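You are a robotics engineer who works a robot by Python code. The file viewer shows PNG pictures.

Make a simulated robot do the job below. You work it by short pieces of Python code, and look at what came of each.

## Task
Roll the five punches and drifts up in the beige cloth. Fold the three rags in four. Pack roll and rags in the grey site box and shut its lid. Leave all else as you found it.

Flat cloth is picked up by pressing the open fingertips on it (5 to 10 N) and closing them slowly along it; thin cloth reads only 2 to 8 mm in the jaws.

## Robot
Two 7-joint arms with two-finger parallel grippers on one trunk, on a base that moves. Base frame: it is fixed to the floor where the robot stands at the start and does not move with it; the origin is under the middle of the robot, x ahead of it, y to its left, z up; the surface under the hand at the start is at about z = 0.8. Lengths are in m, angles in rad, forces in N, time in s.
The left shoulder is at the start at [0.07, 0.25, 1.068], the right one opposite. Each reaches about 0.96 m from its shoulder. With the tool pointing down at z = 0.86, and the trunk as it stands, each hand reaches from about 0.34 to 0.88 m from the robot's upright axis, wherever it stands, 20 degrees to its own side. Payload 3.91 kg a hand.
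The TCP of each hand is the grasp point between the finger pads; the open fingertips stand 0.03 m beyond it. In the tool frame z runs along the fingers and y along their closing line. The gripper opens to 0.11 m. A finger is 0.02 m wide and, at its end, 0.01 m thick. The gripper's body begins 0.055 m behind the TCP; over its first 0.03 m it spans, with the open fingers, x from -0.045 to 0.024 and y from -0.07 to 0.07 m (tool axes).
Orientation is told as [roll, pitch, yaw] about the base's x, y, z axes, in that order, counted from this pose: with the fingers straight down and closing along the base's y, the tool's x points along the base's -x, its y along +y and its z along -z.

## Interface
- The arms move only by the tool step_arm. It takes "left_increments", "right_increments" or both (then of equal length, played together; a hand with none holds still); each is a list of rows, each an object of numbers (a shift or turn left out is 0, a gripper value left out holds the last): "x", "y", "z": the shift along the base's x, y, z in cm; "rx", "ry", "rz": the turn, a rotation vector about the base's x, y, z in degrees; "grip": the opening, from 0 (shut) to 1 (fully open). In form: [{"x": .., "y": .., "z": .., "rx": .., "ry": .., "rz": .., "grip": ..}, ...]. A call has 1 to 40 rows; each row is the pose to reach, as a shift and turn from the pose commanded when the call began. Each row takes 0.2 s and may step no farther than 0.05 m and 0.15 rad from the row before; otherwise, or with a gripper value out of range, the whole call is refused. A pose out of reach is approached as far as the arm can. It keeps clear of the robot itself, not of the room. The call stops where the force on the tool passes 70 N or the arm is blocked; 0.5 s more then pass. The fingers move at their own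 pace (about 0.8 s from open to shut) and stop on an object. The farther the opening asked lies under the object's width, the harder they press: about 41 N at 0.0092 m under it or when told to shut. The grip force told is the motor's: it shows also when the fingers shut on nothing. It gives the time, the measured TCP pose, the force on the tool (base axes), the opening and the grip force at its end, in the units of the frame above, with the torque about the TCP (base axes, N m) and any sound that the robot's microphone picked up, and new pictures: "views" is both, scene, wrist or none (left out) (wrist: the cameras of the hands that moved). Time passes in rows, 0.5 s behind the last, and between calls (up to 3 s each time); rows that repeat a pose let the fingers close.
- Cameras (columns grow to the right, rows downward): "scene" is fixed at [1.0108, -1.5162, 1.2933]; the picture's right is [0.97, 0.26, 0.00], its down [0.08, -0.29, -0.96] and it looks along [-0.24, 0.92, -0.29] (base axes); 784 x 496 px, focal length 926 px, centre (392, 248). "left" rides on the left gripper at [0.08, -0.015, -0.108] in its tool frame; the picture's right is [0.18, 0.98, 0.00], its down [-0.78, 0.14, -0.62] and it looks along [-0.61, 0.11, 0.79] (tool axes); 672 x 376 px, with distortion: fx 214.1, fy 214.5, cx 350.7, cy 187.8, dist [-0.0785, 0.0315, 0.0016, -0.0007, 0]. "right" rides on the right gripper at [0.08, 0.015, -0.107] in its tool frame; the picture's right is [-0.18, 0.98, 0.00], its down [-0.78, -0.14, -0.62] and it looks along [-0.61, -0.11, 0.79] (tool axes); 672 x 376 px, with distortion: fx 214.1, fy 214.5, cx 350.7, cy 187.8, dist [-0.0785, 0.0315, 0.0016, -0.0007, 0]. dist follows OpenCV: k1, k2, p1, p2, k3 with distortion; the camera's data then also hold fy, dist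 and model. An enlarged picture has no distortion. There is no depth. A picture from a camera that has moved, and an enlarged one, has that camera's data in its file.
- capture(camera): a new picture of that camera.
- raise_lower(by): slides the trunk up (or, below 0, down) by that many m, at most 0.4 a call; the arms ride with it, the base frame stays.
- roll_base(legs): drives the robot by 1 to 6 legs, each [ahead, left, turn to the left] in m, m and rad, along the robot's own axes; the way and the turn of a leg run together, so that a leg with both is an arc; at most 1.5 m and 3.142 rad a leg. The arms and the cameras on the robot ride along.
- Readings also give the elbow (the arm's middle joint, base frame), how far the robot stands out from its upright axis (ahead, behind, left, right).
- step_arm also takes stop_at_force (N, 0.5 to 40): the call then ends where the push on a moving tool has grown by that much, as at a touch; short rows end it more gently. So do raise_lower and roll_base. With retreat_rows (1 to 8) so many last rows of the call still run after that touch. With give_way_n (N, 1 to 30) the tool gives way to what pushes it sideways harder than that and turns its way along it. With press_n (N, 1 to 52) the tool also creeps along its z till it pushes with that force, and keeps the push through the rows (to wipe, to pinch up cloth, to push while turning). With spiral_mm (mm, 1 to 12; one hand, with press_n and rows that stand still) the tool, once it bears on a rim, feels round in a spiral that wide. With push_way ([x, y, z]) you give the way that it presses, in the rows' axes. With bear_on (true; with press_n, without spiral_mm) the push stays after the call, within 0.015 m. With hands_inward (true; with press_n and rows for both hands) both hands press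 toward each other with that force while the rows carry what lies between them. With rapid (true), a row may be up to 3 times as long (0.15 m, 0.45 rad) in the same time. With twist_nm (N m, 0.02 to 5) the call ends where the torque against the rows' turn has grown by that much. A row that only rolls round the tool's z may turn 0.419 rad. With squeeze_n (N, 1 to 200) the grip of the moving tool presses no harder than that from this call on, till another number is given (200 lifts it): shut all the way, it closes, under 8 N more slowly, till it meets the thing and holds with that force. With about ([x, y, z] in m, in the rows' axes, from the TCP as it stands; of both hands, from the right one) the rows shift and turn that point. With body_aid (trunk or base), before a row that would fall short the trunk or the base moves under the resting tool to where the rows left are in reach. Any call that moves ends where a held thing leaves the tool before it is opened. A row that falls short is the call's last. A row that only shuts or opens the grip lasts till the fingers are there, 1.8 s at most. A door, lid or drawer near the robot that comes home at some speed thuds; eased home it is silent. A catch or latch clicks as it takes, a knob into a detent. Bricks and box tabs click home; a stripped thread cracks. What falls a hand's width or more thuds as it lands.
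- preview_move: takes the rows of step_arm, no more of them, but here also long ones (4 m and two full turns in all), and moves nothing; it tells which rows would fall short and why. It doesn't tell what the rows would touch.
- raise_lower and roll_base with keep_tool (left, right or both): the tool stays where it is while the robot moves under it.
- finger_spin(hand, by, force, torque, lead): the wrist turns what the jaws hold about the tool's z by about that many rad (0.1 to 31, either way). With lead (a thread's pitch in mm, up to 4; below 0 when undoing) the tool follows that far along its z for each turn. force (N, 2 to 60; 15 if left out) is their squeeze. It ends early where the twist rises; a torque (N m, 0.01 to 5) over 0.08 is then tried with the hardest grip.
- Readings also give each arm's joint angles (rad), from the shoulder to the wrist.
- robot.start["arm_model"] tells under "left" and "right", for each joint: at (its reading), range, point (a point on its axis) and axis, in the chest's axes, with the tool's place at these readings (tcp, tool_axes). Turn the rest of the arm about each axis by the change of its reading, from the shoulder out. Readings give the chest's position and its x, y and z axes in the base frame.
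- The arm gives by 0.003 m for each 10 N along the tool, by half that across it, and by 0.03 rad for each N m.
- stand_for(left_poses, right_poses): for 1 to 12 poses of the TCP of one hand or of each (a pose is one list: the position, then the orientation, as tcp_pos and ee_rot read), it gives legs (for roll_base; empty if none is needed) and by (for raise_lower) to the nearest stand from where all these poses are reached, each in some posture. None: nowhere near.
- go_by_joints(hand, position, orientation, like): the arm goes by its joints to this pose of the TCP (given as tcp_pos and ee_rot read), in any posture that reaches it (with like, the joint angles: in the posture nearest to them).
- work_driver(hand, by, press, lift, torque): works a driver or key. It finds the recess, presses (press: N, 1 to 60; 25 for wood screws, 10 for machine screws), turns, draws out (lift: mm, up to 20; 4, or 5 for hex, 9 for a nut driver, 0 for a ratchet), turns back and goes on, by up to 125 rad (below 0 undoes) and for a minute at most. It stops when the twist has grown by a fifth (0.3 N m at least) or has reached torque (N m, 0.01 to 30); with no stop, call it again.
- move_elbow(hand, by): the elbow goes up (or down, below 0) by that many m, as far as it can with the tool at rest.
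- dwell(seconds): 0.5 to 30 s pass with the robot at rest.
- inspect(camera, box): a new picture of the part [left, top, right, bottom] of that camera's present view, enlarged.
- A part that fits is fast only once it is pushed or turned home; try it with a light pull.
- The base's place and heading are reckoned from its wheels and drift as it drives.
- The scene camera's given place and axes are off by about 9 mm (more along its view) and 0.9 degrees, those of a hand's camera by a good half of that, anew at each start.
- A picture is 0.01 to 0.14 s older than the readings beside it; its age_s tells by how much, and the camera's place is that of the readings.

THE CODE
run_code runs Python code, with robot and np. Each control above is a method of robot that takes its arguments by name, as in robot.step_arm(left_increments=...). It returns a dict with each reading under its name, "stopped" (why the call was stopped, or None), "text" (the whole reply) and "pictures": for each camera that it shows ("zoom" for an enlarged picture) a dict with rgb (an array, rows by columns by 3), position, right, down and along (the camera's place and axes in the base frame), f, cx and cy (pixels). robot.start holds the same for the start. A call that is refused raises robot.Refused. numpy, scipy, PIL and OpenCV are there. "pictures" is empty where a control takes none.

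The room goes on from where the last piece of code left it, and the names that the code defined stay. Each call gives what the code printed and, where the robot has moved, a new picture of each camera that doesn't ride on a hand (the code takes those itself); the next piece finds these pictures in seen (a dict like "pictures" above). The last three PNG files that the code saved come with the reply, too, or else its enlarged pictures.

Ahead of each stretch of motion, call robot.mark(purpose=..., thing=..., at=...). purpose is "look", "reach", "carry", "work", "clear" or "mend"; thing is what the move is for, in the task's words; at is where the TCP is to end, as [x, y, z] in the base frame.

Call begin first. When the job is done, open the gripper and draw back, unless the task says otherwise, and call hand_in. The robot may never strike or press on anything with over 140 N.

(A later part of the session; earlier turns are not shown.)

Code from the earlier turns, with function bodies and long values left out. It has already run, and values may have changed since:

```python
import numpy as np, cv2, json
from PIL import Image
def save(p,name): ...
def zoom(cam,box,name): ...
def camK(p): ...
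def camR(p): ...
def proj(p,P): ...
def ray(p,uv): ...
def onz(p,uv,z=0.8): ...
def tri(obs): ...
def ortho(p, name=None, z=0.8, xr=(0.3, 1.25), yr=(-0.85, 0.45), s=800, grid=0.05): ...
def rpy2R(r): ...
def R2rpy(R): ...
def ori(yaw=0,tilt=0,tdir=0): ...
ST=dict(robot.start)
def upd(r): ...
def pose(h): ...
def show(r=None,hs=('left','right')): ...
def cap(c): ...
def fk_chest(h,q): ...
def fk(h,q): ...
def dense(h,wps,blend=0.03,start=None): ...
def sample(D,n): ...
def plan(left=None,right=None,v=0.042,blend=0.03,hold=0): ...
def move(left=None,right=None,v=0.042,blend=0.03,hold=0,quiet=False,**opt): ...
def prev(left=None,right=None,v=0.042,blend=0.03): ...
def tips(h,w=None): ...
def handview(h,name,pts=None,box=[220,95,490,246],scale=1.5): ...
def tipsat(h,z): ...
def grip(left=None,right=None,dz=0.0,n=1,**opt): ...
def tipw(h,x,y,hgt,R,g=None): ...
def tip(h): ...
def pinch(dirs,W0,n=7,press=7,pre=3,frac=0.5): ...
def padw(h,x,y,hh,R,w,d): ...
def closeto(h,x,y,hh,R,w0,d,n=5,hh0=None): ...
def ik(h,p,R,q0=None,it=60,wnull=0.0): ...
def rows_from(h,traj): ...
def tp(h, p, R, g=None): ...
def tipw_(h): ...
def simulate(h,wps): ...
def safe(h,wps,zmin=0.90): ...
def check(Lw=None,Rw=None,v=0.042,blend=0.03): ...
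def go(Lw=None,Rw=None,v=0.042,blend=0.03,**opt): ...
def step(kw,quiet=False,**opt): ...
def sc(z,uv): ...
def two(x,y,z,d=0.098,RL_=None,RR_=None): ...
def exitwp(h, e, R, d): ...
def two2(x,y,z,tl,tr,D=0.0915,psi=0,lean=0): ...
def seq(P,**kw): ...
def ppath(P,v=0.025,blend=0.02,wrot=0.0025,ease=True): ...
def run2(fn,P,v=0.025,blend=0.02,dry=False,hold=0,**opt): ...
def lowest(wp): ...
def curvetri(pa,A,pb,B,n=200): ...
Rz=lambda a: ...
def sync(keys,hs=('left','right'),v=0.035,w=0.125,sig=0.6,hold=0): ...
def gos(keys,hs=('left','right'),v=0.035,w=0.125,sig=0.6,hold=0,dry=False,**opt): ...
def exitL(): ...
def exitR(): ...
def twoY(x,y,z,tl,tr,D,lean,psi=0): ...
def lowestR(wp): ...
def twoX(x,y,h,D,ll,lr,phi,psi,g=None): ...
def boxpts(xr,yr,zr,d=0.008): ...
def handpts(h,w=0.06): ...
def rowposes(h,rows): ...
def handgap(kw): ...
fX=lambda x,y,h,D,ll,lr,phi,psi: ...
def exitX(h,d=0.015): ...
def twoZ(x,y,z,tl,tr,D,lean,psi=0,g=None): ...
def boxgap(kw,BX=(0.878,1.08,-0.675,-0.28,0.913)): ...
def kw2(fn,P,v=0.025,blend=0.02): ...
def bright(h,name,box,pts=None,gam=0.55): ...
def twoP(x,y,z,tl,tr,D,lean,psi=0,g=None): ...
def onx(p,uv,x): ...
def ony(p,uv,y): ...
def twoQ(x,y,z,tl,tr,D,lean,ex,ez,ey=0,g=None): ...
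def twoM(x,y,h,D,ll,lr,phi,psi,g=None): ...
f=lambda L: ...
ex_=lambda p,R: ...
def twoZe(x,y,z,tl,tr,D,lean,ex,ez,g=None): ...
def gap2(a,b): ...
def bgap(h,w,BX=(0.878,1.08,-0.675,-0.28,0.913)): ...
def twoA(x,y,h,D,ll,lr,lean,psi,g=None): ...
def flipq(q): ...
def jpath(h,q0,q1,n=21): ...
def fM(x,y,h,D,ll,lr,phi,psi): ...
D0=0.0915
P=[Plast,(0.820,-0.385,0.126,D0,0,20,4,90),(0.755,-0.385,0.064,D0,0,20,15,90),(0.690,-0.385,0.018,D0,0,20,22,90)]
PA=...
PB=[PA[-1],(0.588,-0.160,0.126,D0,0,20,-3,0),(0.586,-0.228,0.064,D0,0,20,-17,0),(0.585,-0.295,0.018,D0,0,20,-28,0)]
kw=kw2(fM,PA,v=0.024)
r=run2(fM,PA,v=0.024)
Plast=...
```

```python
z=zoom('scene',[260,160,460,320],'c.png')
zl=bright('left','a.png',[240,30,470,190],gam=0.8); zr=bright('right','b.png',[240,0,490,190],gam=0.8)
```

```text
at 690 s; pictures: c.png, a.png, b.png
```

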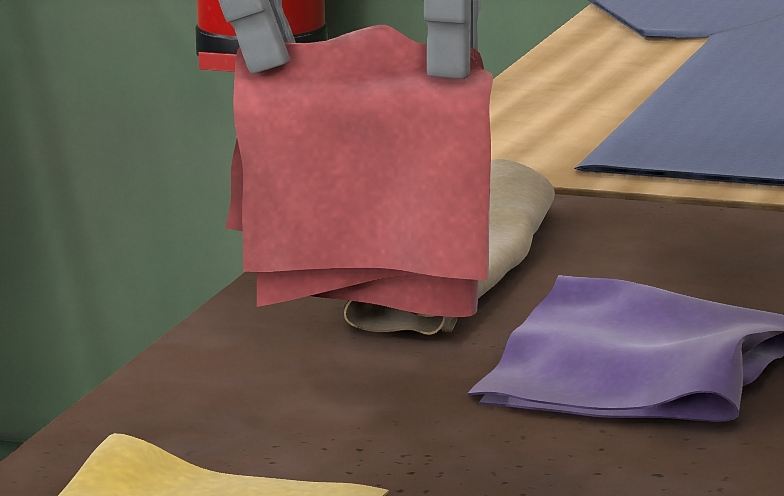

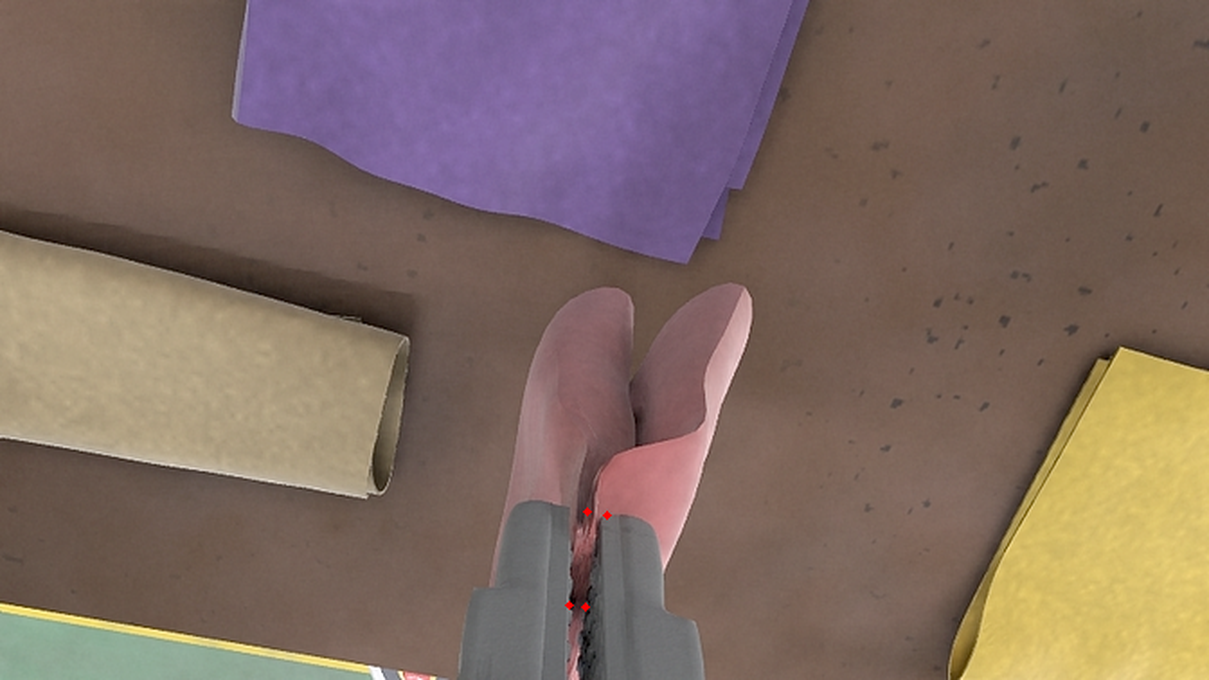

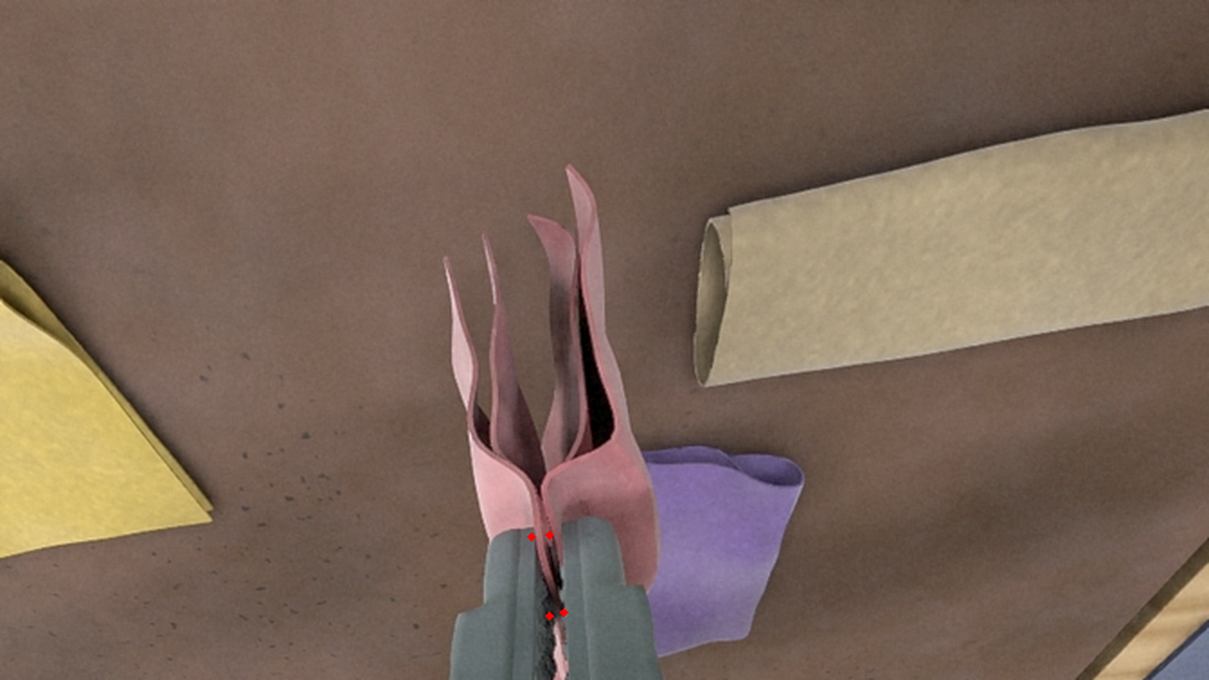

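```python
D0=0.0905
PB=[Plast,(0.588,-0.158,0.128,D0,0,20,-14,0),(0.586,-0.222,0.068,D0,0,20,-32,0),(0.585,-0.288,0.026,D0,0,20,-38,0)]
print([lowest(w) for w in fM(*PB[-1])])
robot.mark(purpose='work',thing='pink rag',at=[float(v) for v in fM(*PB[-1])[0][0]])
r=run2(fM,PB,v=0.018)
if r is not None:
    Plast=PB[-1]
    z=zoom('scene',[260,230,440,345],'c.png')
    zl=bright('left','a.png',[150,40,450,200],gam=0.8); zr=bright('right','b.png',[260,20,560,200],gam=0.8)
```

```text
[array([0.852, 0.895, 0.821]), array([0.84 , 0.909, 0.816])]
t 693.0 stopped: None
  left pos [0.6305, -0.3062, 0.8518] rot [ -38.    -0.1 -179.9] F [-0.7, 0.4, 0.0] w 0.0034 gf 40.6 q [1.789, -0.124, -2.016, 1.424, -1.349, 1.806, 1.445]
  right pos [0.5294, -0.3086, 0.8491] rot [ 39.5 -15.6 -12.4] F [0.9, 0.3, -0.4] w 0.0037 gf 40.9 q [1.794, 0.682, -2.096, 2.407, 0.693, -0.703, 2.264]
at 693 s; pictures: scene, c.png, a.png, b.png
```

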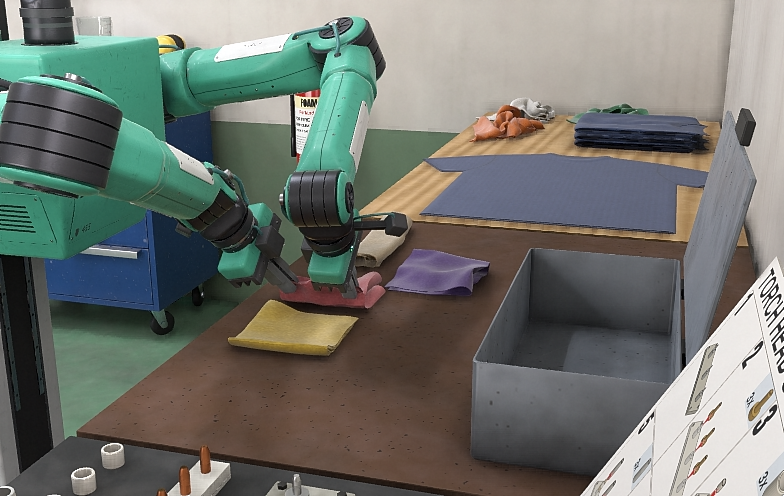

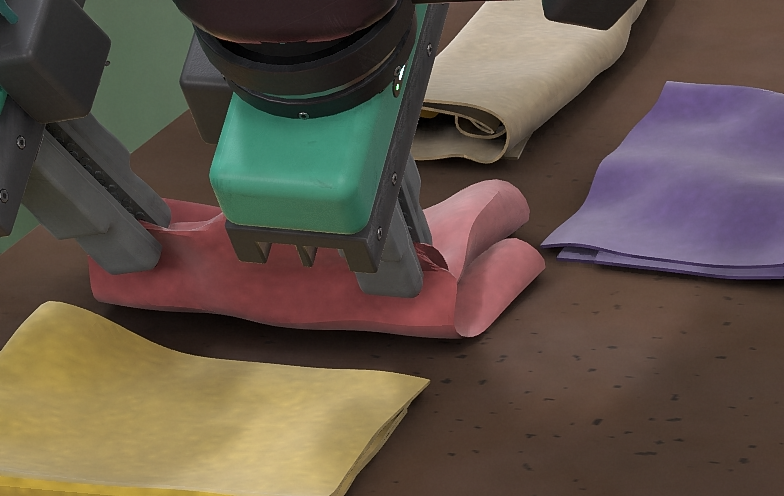

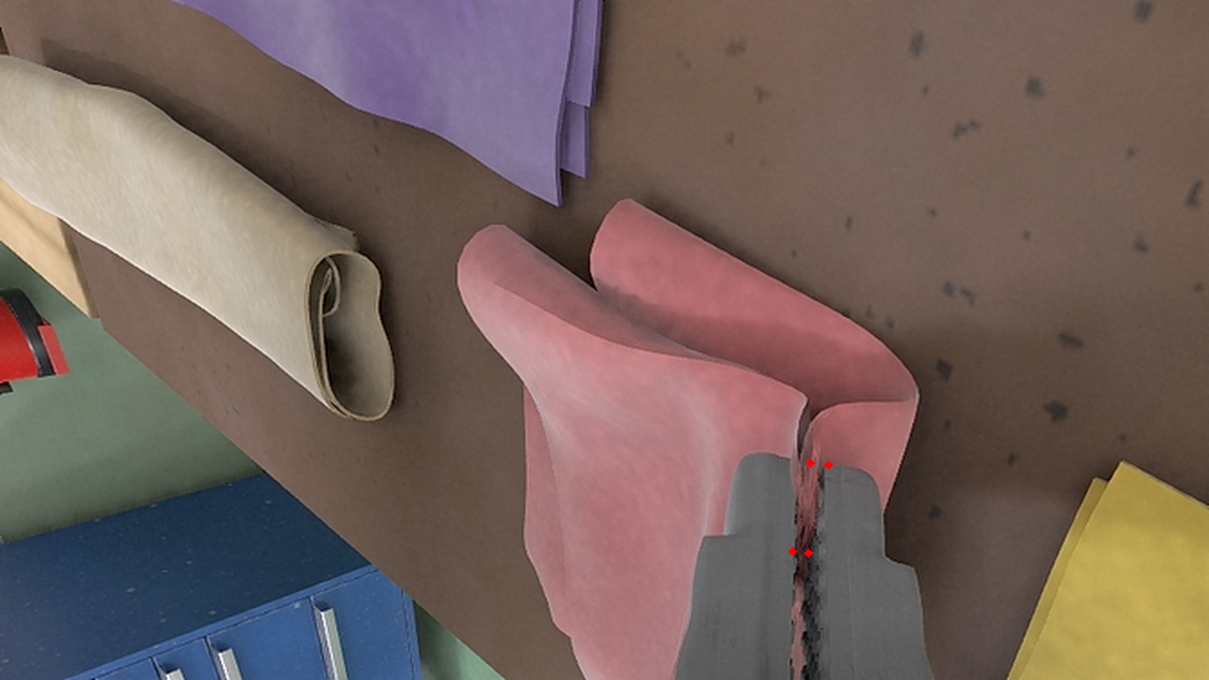

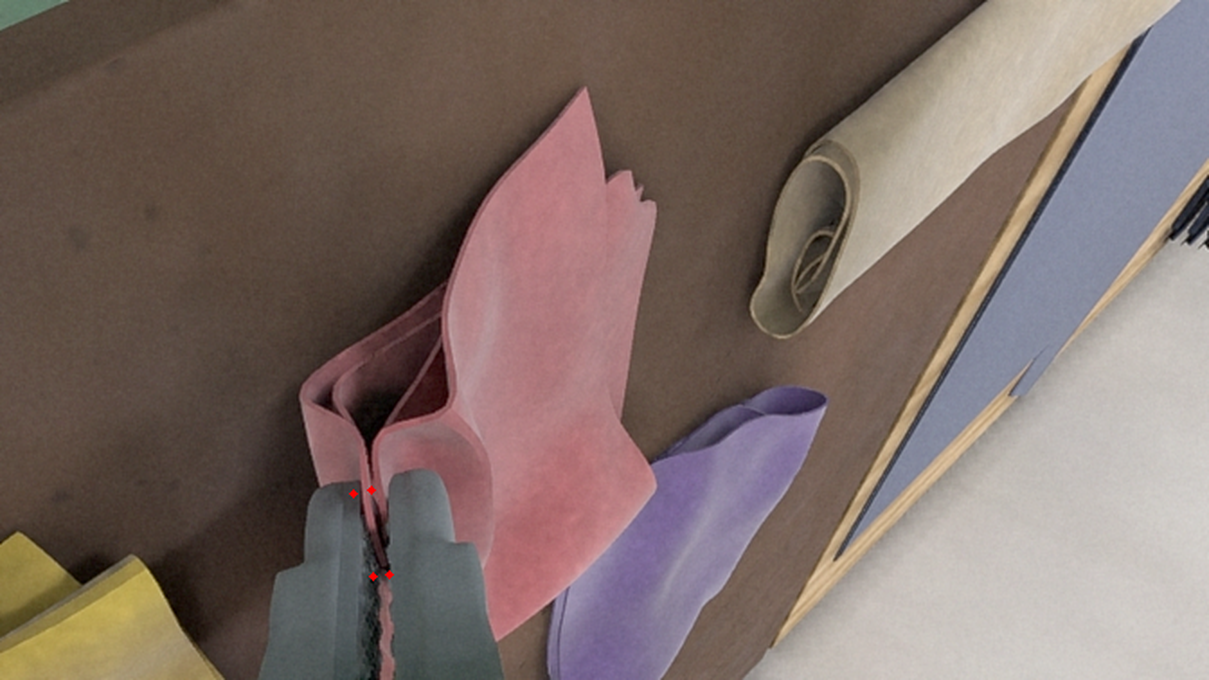

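```python
print('fold ends',onz(zl,np.array([(470,250)])/1.8,0.83),onz(zl,np.array([(600,235)])/1.8,0.81))
print('corners',onz(zr,np.array([(585,88)])/1.8,0.81),onz(zr,np.array([(625,172),(643,187),(656,203)])/1.8,0.805))
PC=[Plast,(0.585,-0.286,0.025,D0,0,20,-14,0)]
W=[fM(*p) for p in ppath(PC,0.02)]
kw={}
for i,h in enumerate(('left','right')):
    p,R,_=W[-1][i]; u=-R[:,2]+np.array([0,0.1,0.4]); u/=np.linalg.norm(u)
    tr=[w[i] for w in W]+[(p,R,0.022)]*2+[(p+u*d,R,0.022) for d in (0.008,0.024,0.044,0.058)]
    kw[h+'_increments']=rows_from(h,tr)
t=robot.preview_move(**kw)['text']; print(t[:200],handgap(kw))
if 'every row' in t:
    robot.mark(purpose='clear',thing='pink rag',at=[float(v) for v in tr[-1][0]])
    r=step(kw)
    z=zoom('scene',[260,230,440,345],'c.png')
    zl=bright('left','a.png',[170,20,470,200],gam=0.8); zr=bright('right','b.png',[240,20,540,200],gam=0.8)
```

```text
fold ends [[ 0.6479 -0.1853  0.83  ]] [[ 0.6556 -0.2059  0.81  ]]
corners [[ 0.4933 -0.2108  0.81  ]] [[ 0.5208 -0.1889  0.805 ]
 [ 0.5279 -0.1813  0.805 ]
 [ 0.535  -0.175   0.805 ]]
every row is in reach [0.015 0.015 0.015 0.015 0.015 0.015 0.015 0.017 0.021 0.026 0.029]
t 696.0 stopped: None
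  left pos [0.6305, -0.2983, 0.9133] rot [ -14.    0. -180.] F [-0.3, 0.4, -0.1] w 0.0214 gf 0.1 q [1.848, 0.129, -1.824, 1.635, -1.337, 1.587, 1.447]
  right pos [0.5153, -0.2988, 0.9087] rot [ 14.9 -19.3  -5.2] F [0.1, 0.4, -0.5] w 0.0217 gf 0.0 q [2.124, 0.408, -2.049, 2.379, 1.292, -0.956, 2.1]
at 696 s; pictures: scene, c.png, a.png, b.png
```

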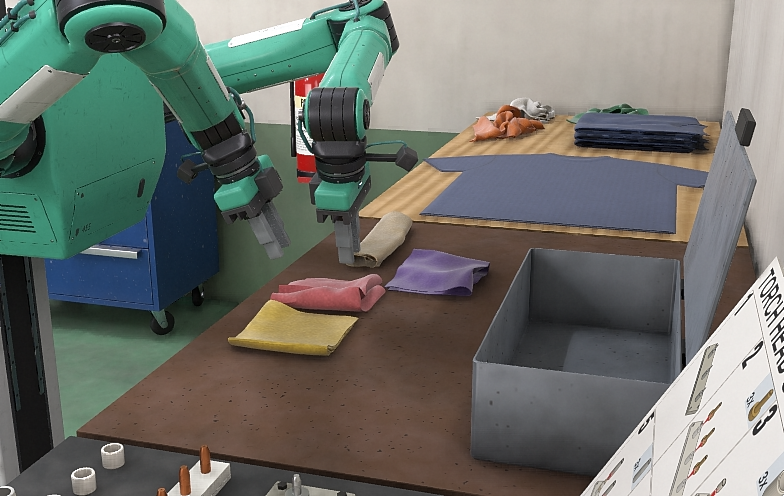

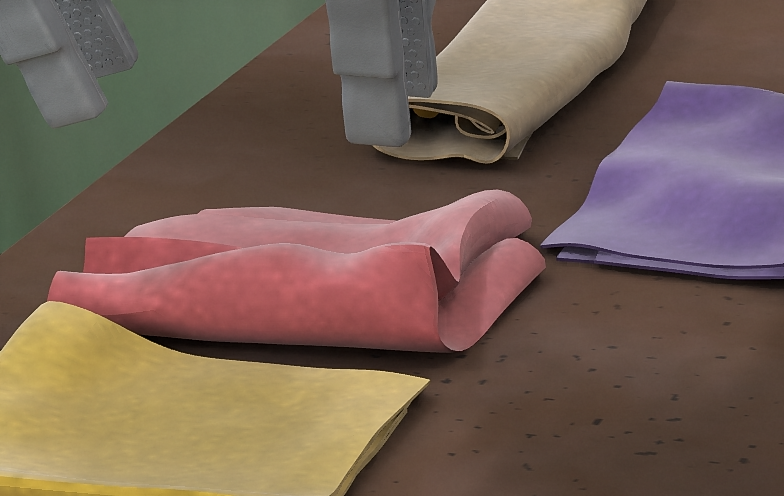

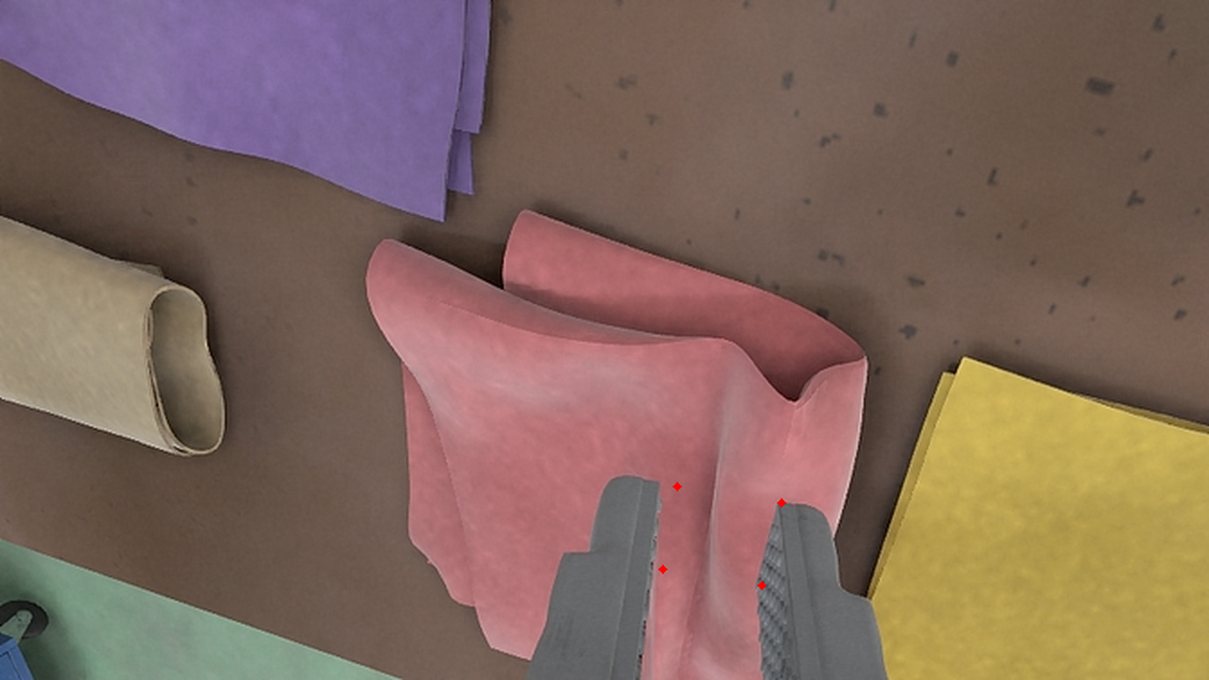

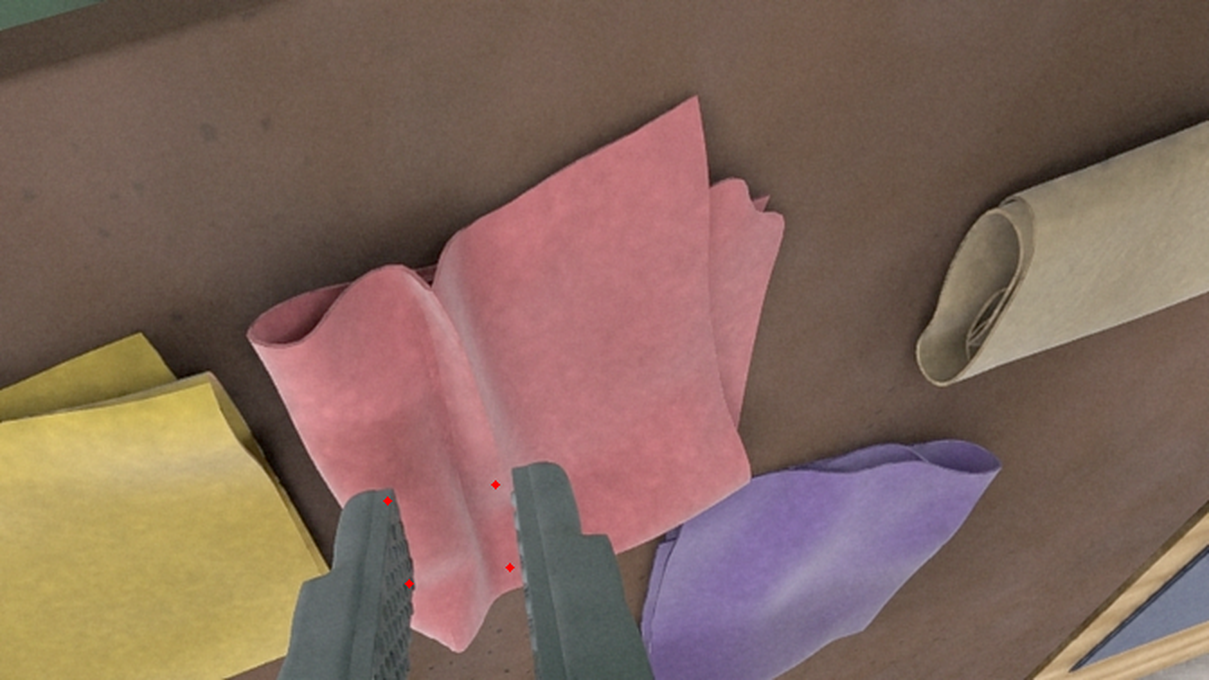

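```python
u=lambda a,b:np.array((a,b))/1.8
print('ridge top',tri([(z,sc(z,(87,238))),(zr,u(434,288))]))
print('loop top',tri([(z,sc(z,(57,271))),(zr,u(285,344))]))
print('far apex',tri([(z,sc(z,(430,245))),(zl,u(797,401))]),tri([(zr,u(459,651)),(zl,u(797,401))]))
print('top corner',tri([(zr,u(696,97)),(zl,u(490,648))]))
print('2nd corner',tri([(zr,u(783,215)),(zl,u(410,538))]))
print('valley',[np.round(onz(zr,u(385,267),zz)[0],3) for zz in(0.808,0.815)],'foot',[np.round(onz(zr,u(455,235),zz)[0],3) for zz in(0.808,0.815)],'front',np.round(onz(zr,u(250,332),0.82)[0],3))
for uv in[(460,350),(480,430),(490,520)]: print(uv,[np.round(onz(zr,u(*uv),zz)[0],3) for zz in(0.815,0.822)])
for uv in[(720,400),(712,500),(700,600)]: print('L',uv,[np.round(onz(zl,u(*uv),zz)[0],3) for zz in(0.815,0.822)])
pl=cap('left'); pr=cap('right')
Image.fromarray(np.hstack([ortho(q,None,0.815,(0.47,0.69),(-0.35,-0.14),3000,0.02) for q in(pl,pr)])).save('c.png')
```

```text
ridge top (array([ 0.5116, -0.2741,  0.8213]), [0.0004377578838869867, 0.0004377578838868189])
loop top (array([ 0.5136, -0.3108,  0.8213]), [0.0017003205099569343, 0.0017003205099569193])
far apex (array([ 0.6454, -0.2962,  0.8386]), [0.000536568122997117, 0.000536568122997021]) (array([ 0.6446, -0.296 ,  0.8347]), [0.00012299571249921464, 0.0001229957124991048])
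top corner (array([ 0.5016, -0.1973,  0.7992]), [0.0011189000168973049, 0.0011189000168973606])
2nd corner (array([ 0.5427, -0.1647,  0.7975]), [0.0017690725700514576, 0.0017690725700514926])
valley [array([ 0.51 , -0.283,  0.808]), array([ 0.506, -0.284,  0.815])] foot [array([ 0.509, -0.264,  0.808]), array([ 0.504, -0.266,  0.815])] front [ 0.507 -0.318  0.82 ]
(460, 350) [array([ 0.535, -0.27 ,  0.815]), array([ 0.529, -0.271,  0.822])]
(480, 430) [array([ 0.564, -0.269,  0.815]), array([ 0.557, -0.27 ,  0.822])]
(490, 520) [array([ 0.604, -0.271,  0.815]), array([ 0.596, -0.273,  0.822])]
L (720, 400) [array([ 0.632, -0.273,  0.815]), array([ 0.635, -0.275,  0.822])]
L (712, 500) [array([ 0.602, -0.277,  0.815]), array([ 0.605, -0.278,  0.822])]
L (700, 600) [array([ 0.565, -0.279,  0.815]), array([ 0.57 , -0.28 ,  0.822])]
at 696 s; pictures: c.png
```

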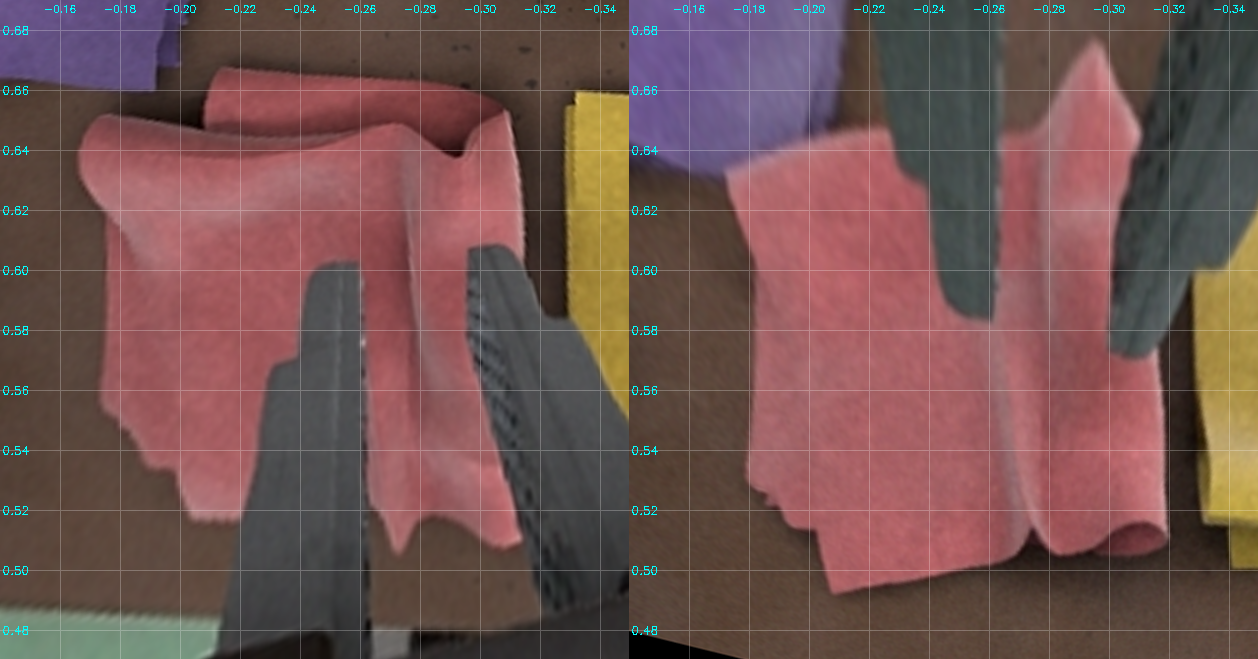

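```python
for s_,e_ in [(tipw('left',0.74,0.02,0.11,ori(180,35,-25)),tipw('left',0.80,-0.06,0.11,ori(180,10,-25))),
              (tipw('left',0.72,0.02,0.11,ori(180,40,-30)),tipw('left',0.79,-0.05,0.11,ori(180,20,-30))),
              (tipw('left',0.72,0.0,0.11,ori(180,40,-40)),tipw('left',0.79,-0.06,0.10,ori(180,0,-30)))]:
    qs=simulate('left',[s_])[-1][0]; qe=simulate('left',[s_,e_])[-1][0]; qf=flipq(qe)
    X,dev,sink,PP=jpath('left',qs,qf); print(np.round(qs,2),np.round(qf,2),round(dev,3),round(sink,3),np.round(X[::4],2).tolist(),min(bgap('left',(p[0],p[1])) for p in PP))
Rg=ori(-2,0,0)
k1=(tipw('left',0.68,-0.16,0.11,ori(180,22,-10),0.04),tipw('right',0.527,-0.272,0.055,ori(-2,6,0),0.027))
k2=(tipw('left',0.72,0.02,0.11,ori(180,40,-30),0.04),tipw('right',0.527,-0.2695,0.011,Rg,0.027))
kw=sync([k1,k2],v=0.03); print(handgap(kw)); gos([k1,k2],v=0.03,dry=True)
```

```text
[ 1.84  1.12 -1.84  1.97 -1.75  0.94  0.93] [ 1.84  0.65 -1.84  1.49  1.73 -1.32 -2.33] 0.174 0.0 [[0.72, 0.03, 0.94], [0.74, -0.09, 1.0], [0.81, -0.11, 1.09], [0.89, -0.06, 1.09], [0.89, -0.03, 1.0], [0.8, -0.06, 0.94]] 0.194
[ 1.81  1.21 -1.84  2.04 -1.77  0.84  0.93] [ 1.84  0.78 -1.84  1.65  1.64 -1.15 -2.27] 0.155 0.0 [[0.7, 0.03, 0.94], [0.72, -0.07, 1.0], [0.78, -0.09, 1.07], [0.85, -0.05, 1.08], [0.86, -0.02, 1.01], [0.78, -0.04, 0.94]] 0.222
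[ 1.76  1.19 -1.77  2.   -1.62  0.82  0.85] [ 1.82  0.58 -1.85  1.39  1.8  -1.47 -2.37] 0.179 0.0 [[0.71, 0.01, 0.94], [0.75, -0.08, 1.02], [0.84, -0.08, 1.08], [0.91, -0.03, 1.06], [0.89, -0.01, 0.97], [0.79, -0.06, 0.93]] 0.179
[0.028 0.026 0.028 0.045 0.048 0.059 0.079 0.096 0.119 0.144 0.171 0.193 0.203]
13 rows every row is in reach [(True, np.float64(1.108)), (True, np.float64(1.211))]
at 696 s; pictures: scene
```

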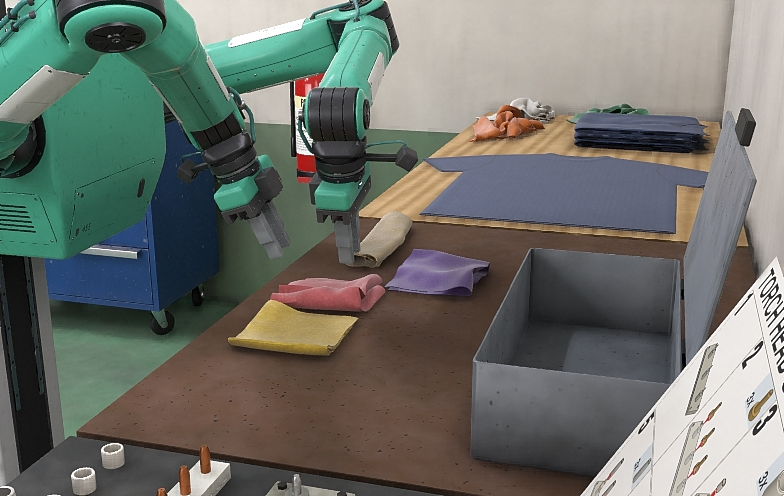

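```python
robot.mark(purpose='reach',thing='pink rag',at=[float(v) for v in k2[1][0]])
r=gos([k1,k2],v=0.03)
zr=bright('right','b.png',[240,50,540,200],gam=0.8); z=zoom('scene',[250,230,430,345],'c.png')
```

```text
t 699.7 stopped: None
  left pos [0.7036, 0.0292, 0.9354] rot [  22.8   34.2 -172.8] F [0.0, 1.0, -0.1] w 0.0406 gf 0.1 q [1.838, 1.213, -1.857, 2.059, -1.785, 0.834, 0.953]
  right pos [0.5273, -0.2701, 0.8392] rot [ 0.  -0.3 -1.8] F [-0.1, 0.6, -0.5] w 0.0267 gf 0.0 q [1.972, 0.222, -2.084, 2.066, 1.742, -1.033, 1.726]
at 700 s; pictures: scene, b.png, c.png
```

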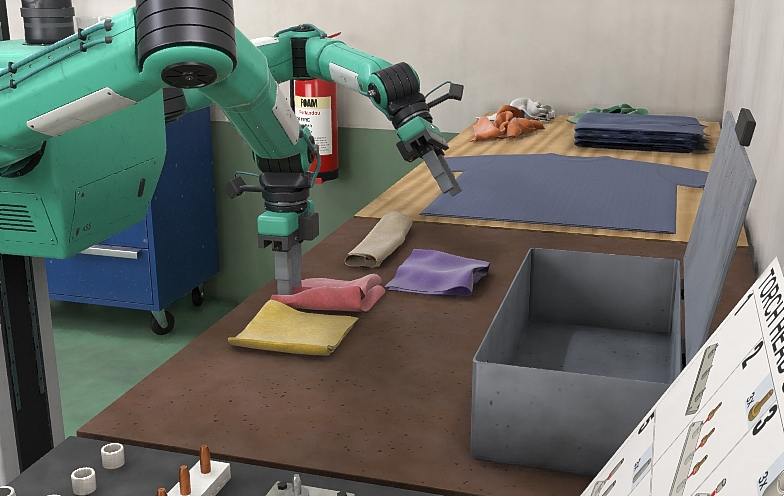

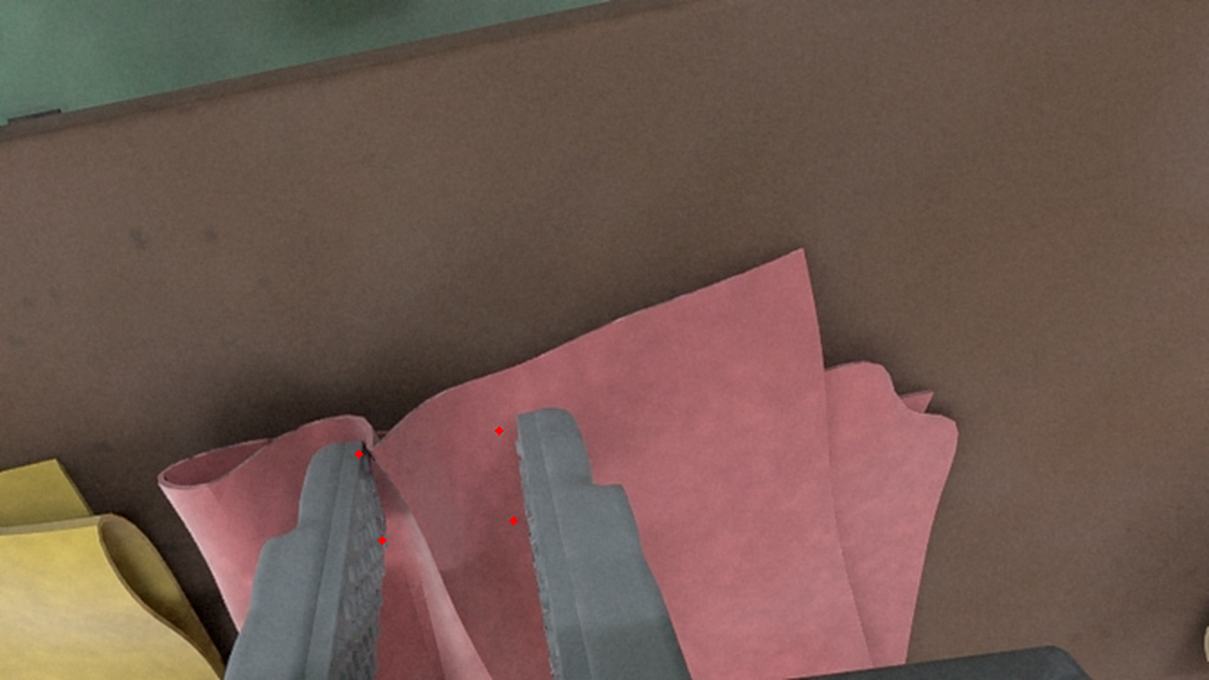

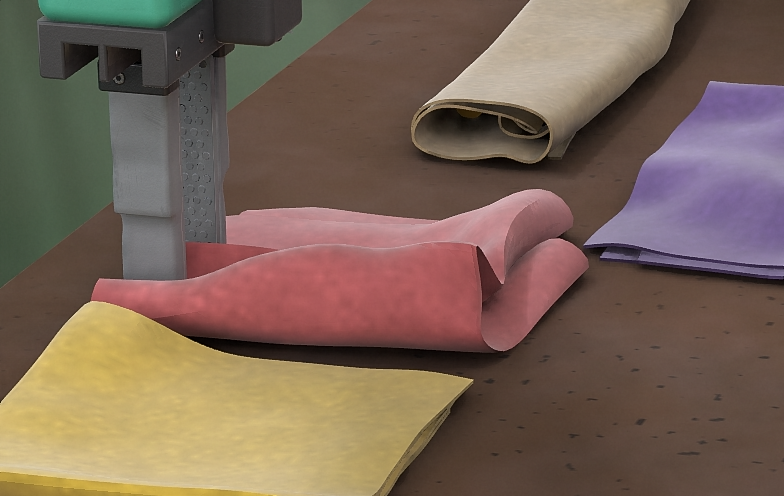

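```python
rows=[dict(grip=0.027/0.11)]*3
for k in(1,2,3):
    w=0.027+0.007*k; rows.append(dict(y=0.35*k,grip=w/0.11))
rows+=[rows[-1]]
robot.mark(purpose='work',thing='pink rag',at=[0.527,-0.26,0.835])
r=step({'right_increments':rows},press_n=5)
zr=bright('right','b.png',[240,50,540,200],gam=0.8); z=zoom('scene',[250,230,430,345],'c.png')
```

```text
t 701.5 stopped: None
  right pos [0.527, -0.2597, 0.8341] rot [ 0.  -0.3 -1.9] F [0.0, -1.0, 4.2] w 0.0477 gf 0.3 q [1.955, 0.195, -2.079, 2.046, 1.737, -1.031, 1.738]
at 702 s; pictures: scene, b.png, c.png
```

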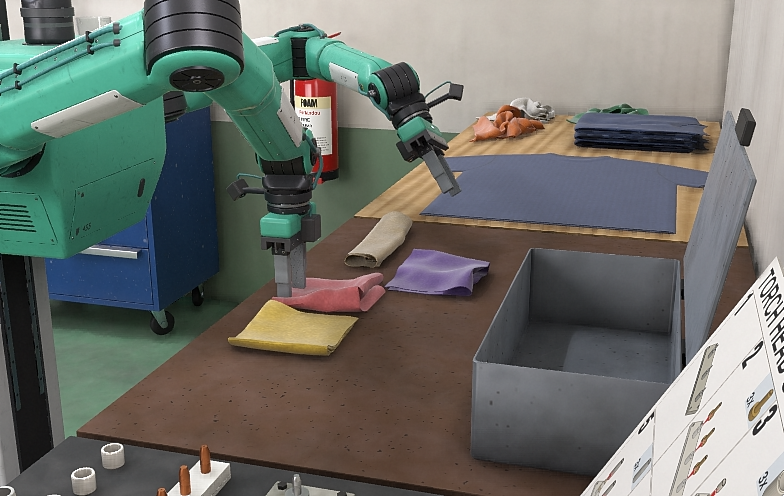

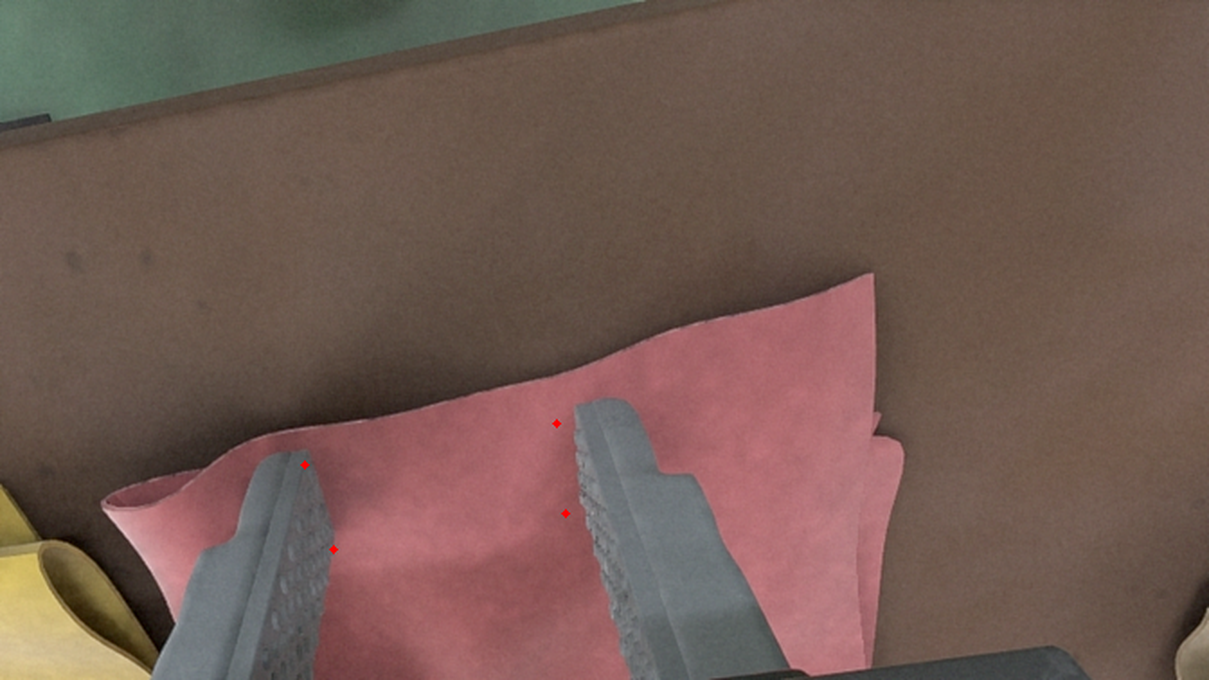

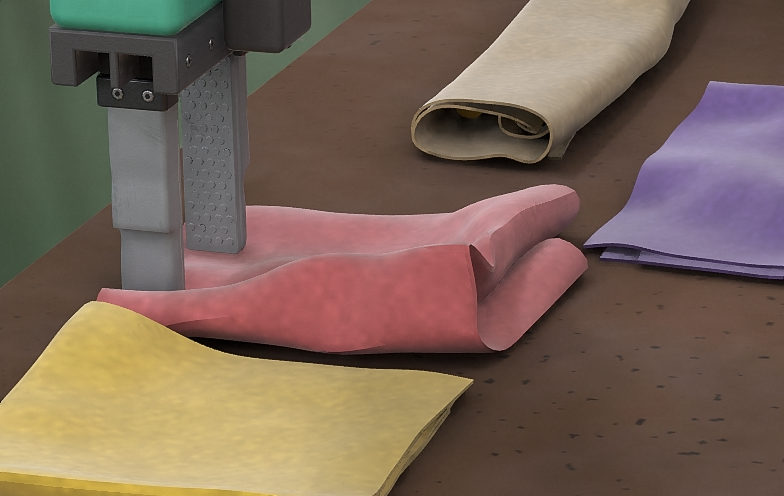

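```python
p,R=pose('right')
keys=[((p+[0,0,0.03],R,0.045),),(tipw('right',0.58,-0.235,0.10,ori(0,6,0),0.04),)]
robot.mark(purpose='clear',thing='pink rag',at=[float(v) for v in keys[-1][0][0]])
r=gos(keys,('right',),v=0.025)
e_=tipw('left',0.79,-0.06,0.10,ori(180,0,-30))
qs=np.array(ST['left_joint angles']); qf=flipq(simulate('left',[e_])[-1][0]); X,dev,sink,PP=jpath('left',qs,qf)
g=min(gap2((p_[0],p_[1]),pose('right')) for p_ in PP); print(np.round(qf,2),dev,g)
if g>0.05:
    robot.mark(purpose='reach',thing='purple rag',at=[float(v) for v in e_[0]])
    try:
        r=upd(robot.go_by_joints(hand='left',position=[float(v) for v in e_[0]],orientation=[float(v) for v in R2rpy(e_[1])],like=[float(v) for v in qf])); show(r)
    except robot.Refused as ex: print('refused',ex)
zl=bright('left','a.png',[180,0,520,200],gam=0.8); zr=bright('right','b.png',[200,0,540,200],gam=0.8); z=zoom('scene',[250,225,510,365],'c.png')
```

```text
t 703.4 stopped: None
  right pos [0.5773, -0.2349, 0.9266] rot [ 0.1 -5.8  0.1] F [0.0, 0.5, -0.7] w 0.0397 gf 0.1 q [2.068, 0.197, -1.958, 1.918, 1.854, -1.166, 1.583]
[ 1.84  0.57 -1.89  1.38  1.83 -1.46 -2.38] 0.1784787830184802 0.11
t 708.6 stopped: None
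  left pos [0.7907, -0.0604, 0.9319] rot [  0.1  -0.3 179.8] F [-0.1, 0.5, 0.2] w 0.0406 gf 0.0 q [1.801, 0.586, -1.806, 1.398, 1.778, -1.503, -2.361]
  right pos [0.5769, -0.2348, 0.9263] rot [ 0.1 -5.8  0.2] F [-0.1, 0.4, -0.7] w 0.0397 gf 0.0 q [2.07, 0.195, -1.958, 1.92, 1.854, -1.166, 1.587]
at 709 s; pictures: scene, a.png, b.png, c.png
```

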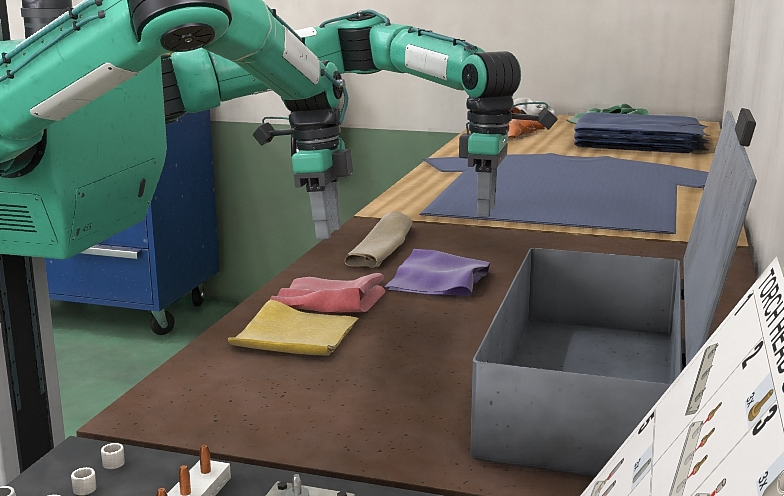

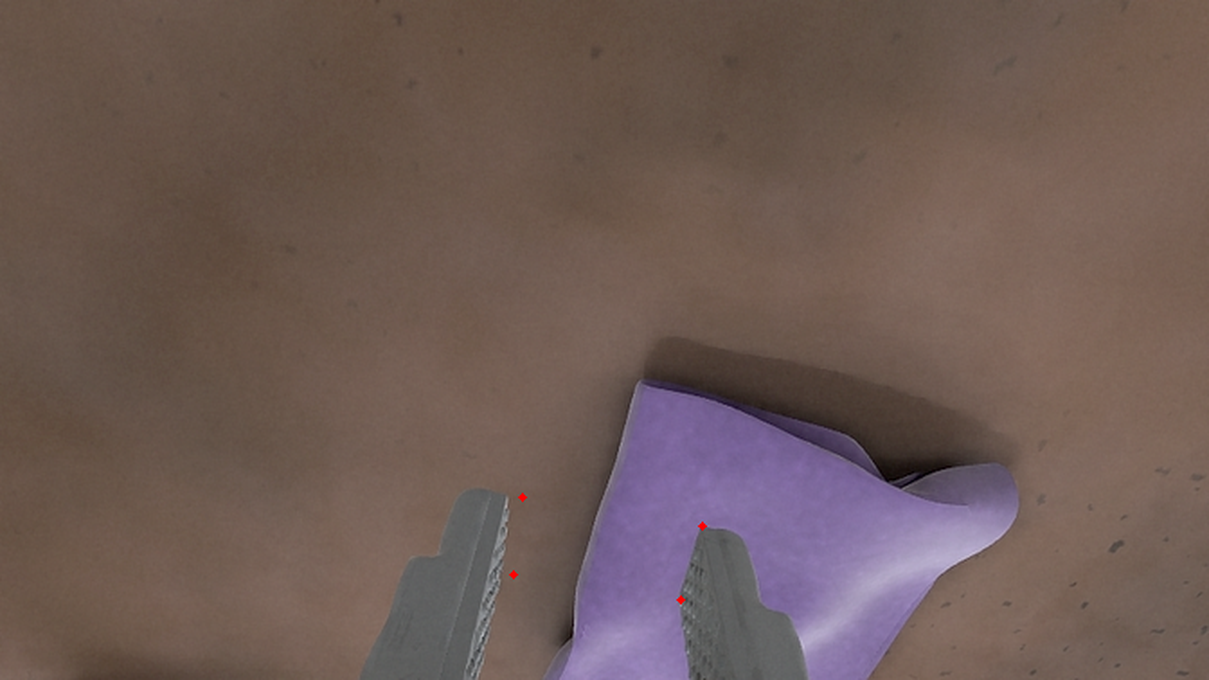

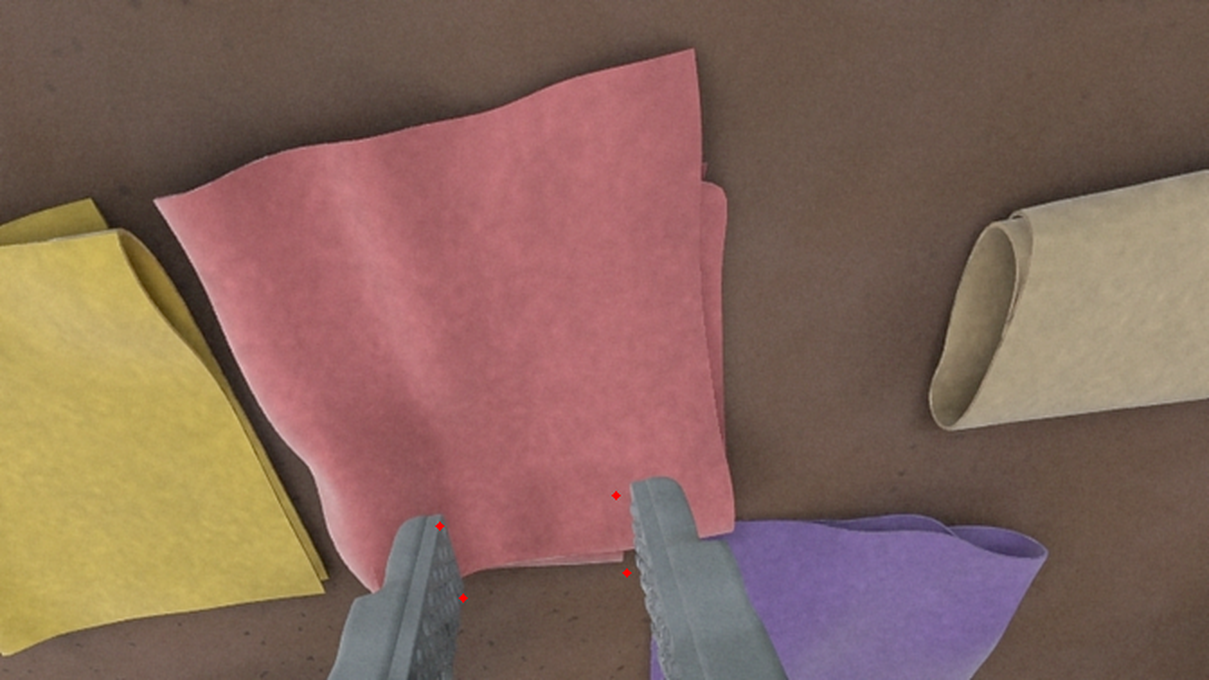

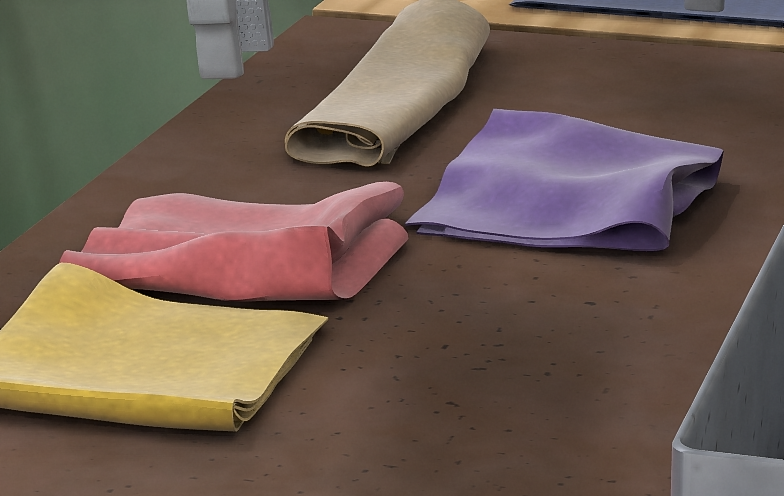

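```python
print('far',tri([(z,sc(z,(722,150))),(zl,u(641,381))]))
print('near',tri([(z,sc(z,(493,110))),(zr,u(1046,552))]))
k2=twoM(0.73,-0.075,0.05,0.097,10,10,0,0,0.04)
k1=(tipw('left',0.788,-0.068,0.075,ori(180,7,180),0.04),tipw('right',0.655,-0.14,0.085,ori(0,10,0),0.04))
keys=[k1,k2]; kw=sync(keys); print(handgap(kw)); gos(keys,dry=True)
```

```text
far (array([ 0.8028, -0.0697,  0.8173]), [0.0006003902735696685, 0.0006003902735698553])
near (array([ 0.6699, -0.059 ,  0.8253]), [0.0015958034208053509, 0.001595803420805523])
[0.152 0.13  0.103 0.075 0.05  0.034 0.024 0.02 ]
8 rows every row is in reach [(True, np.float64(1.116)), (True, np.float64(1.18))]
at 709 s; pictures: scene
```

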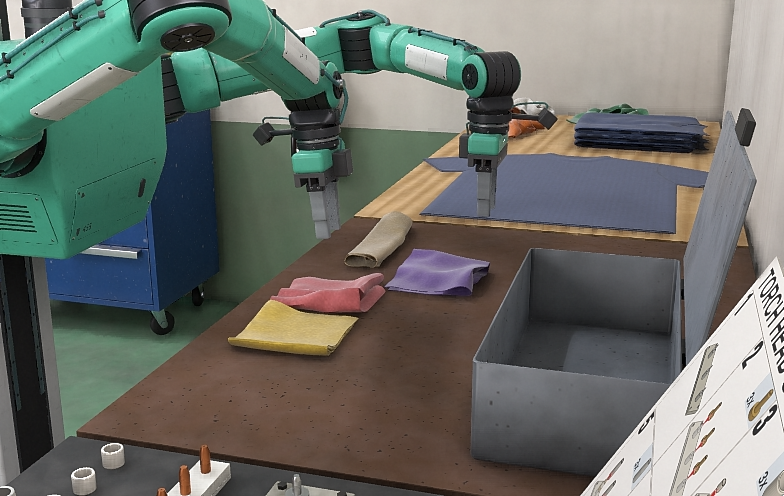

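```python
k2=twoM(0.736,-0.073,0.045,0.096,10,10,0,-3,0.04)
keys=[k1,k2]
robot.mark(purpose='reach',thing='purple rag',at=[float(v) for v in k2[0][0]])
zlA,zrA=zl,zr
r=gos(keys)
zl=bright('left','a.png',[250,50,510,200],gam=0.7); zr=bright('right','b.png',[200,50,460,200],gam=0.7); z=zoom('scene',[370,215,510,305],'c.png')
```

```text
t 710.7 stopped: None
  left pos [0.7889, -0.0758, 0.8769] rot [ -0.3 -10.  177.4] F [-0.2, 0.8, 0.5] w 0.0406 gf 0.1 q [1.7, 0.499, -1.81, 1.267, 1.836, -1.571, -2.449]
  right pos [0.6823, -0.0697, 0.872] rot [-0.1 -9.9 -3.1] F [-0.1, 0.3, -0.4] w 0.0397 gf 0.0 q [1.864, -0.239, -1.986, 1.236, 1.838, -1.208, 1.452]
at 711 s; pictures: scene, a.png, b.png, c.png
```

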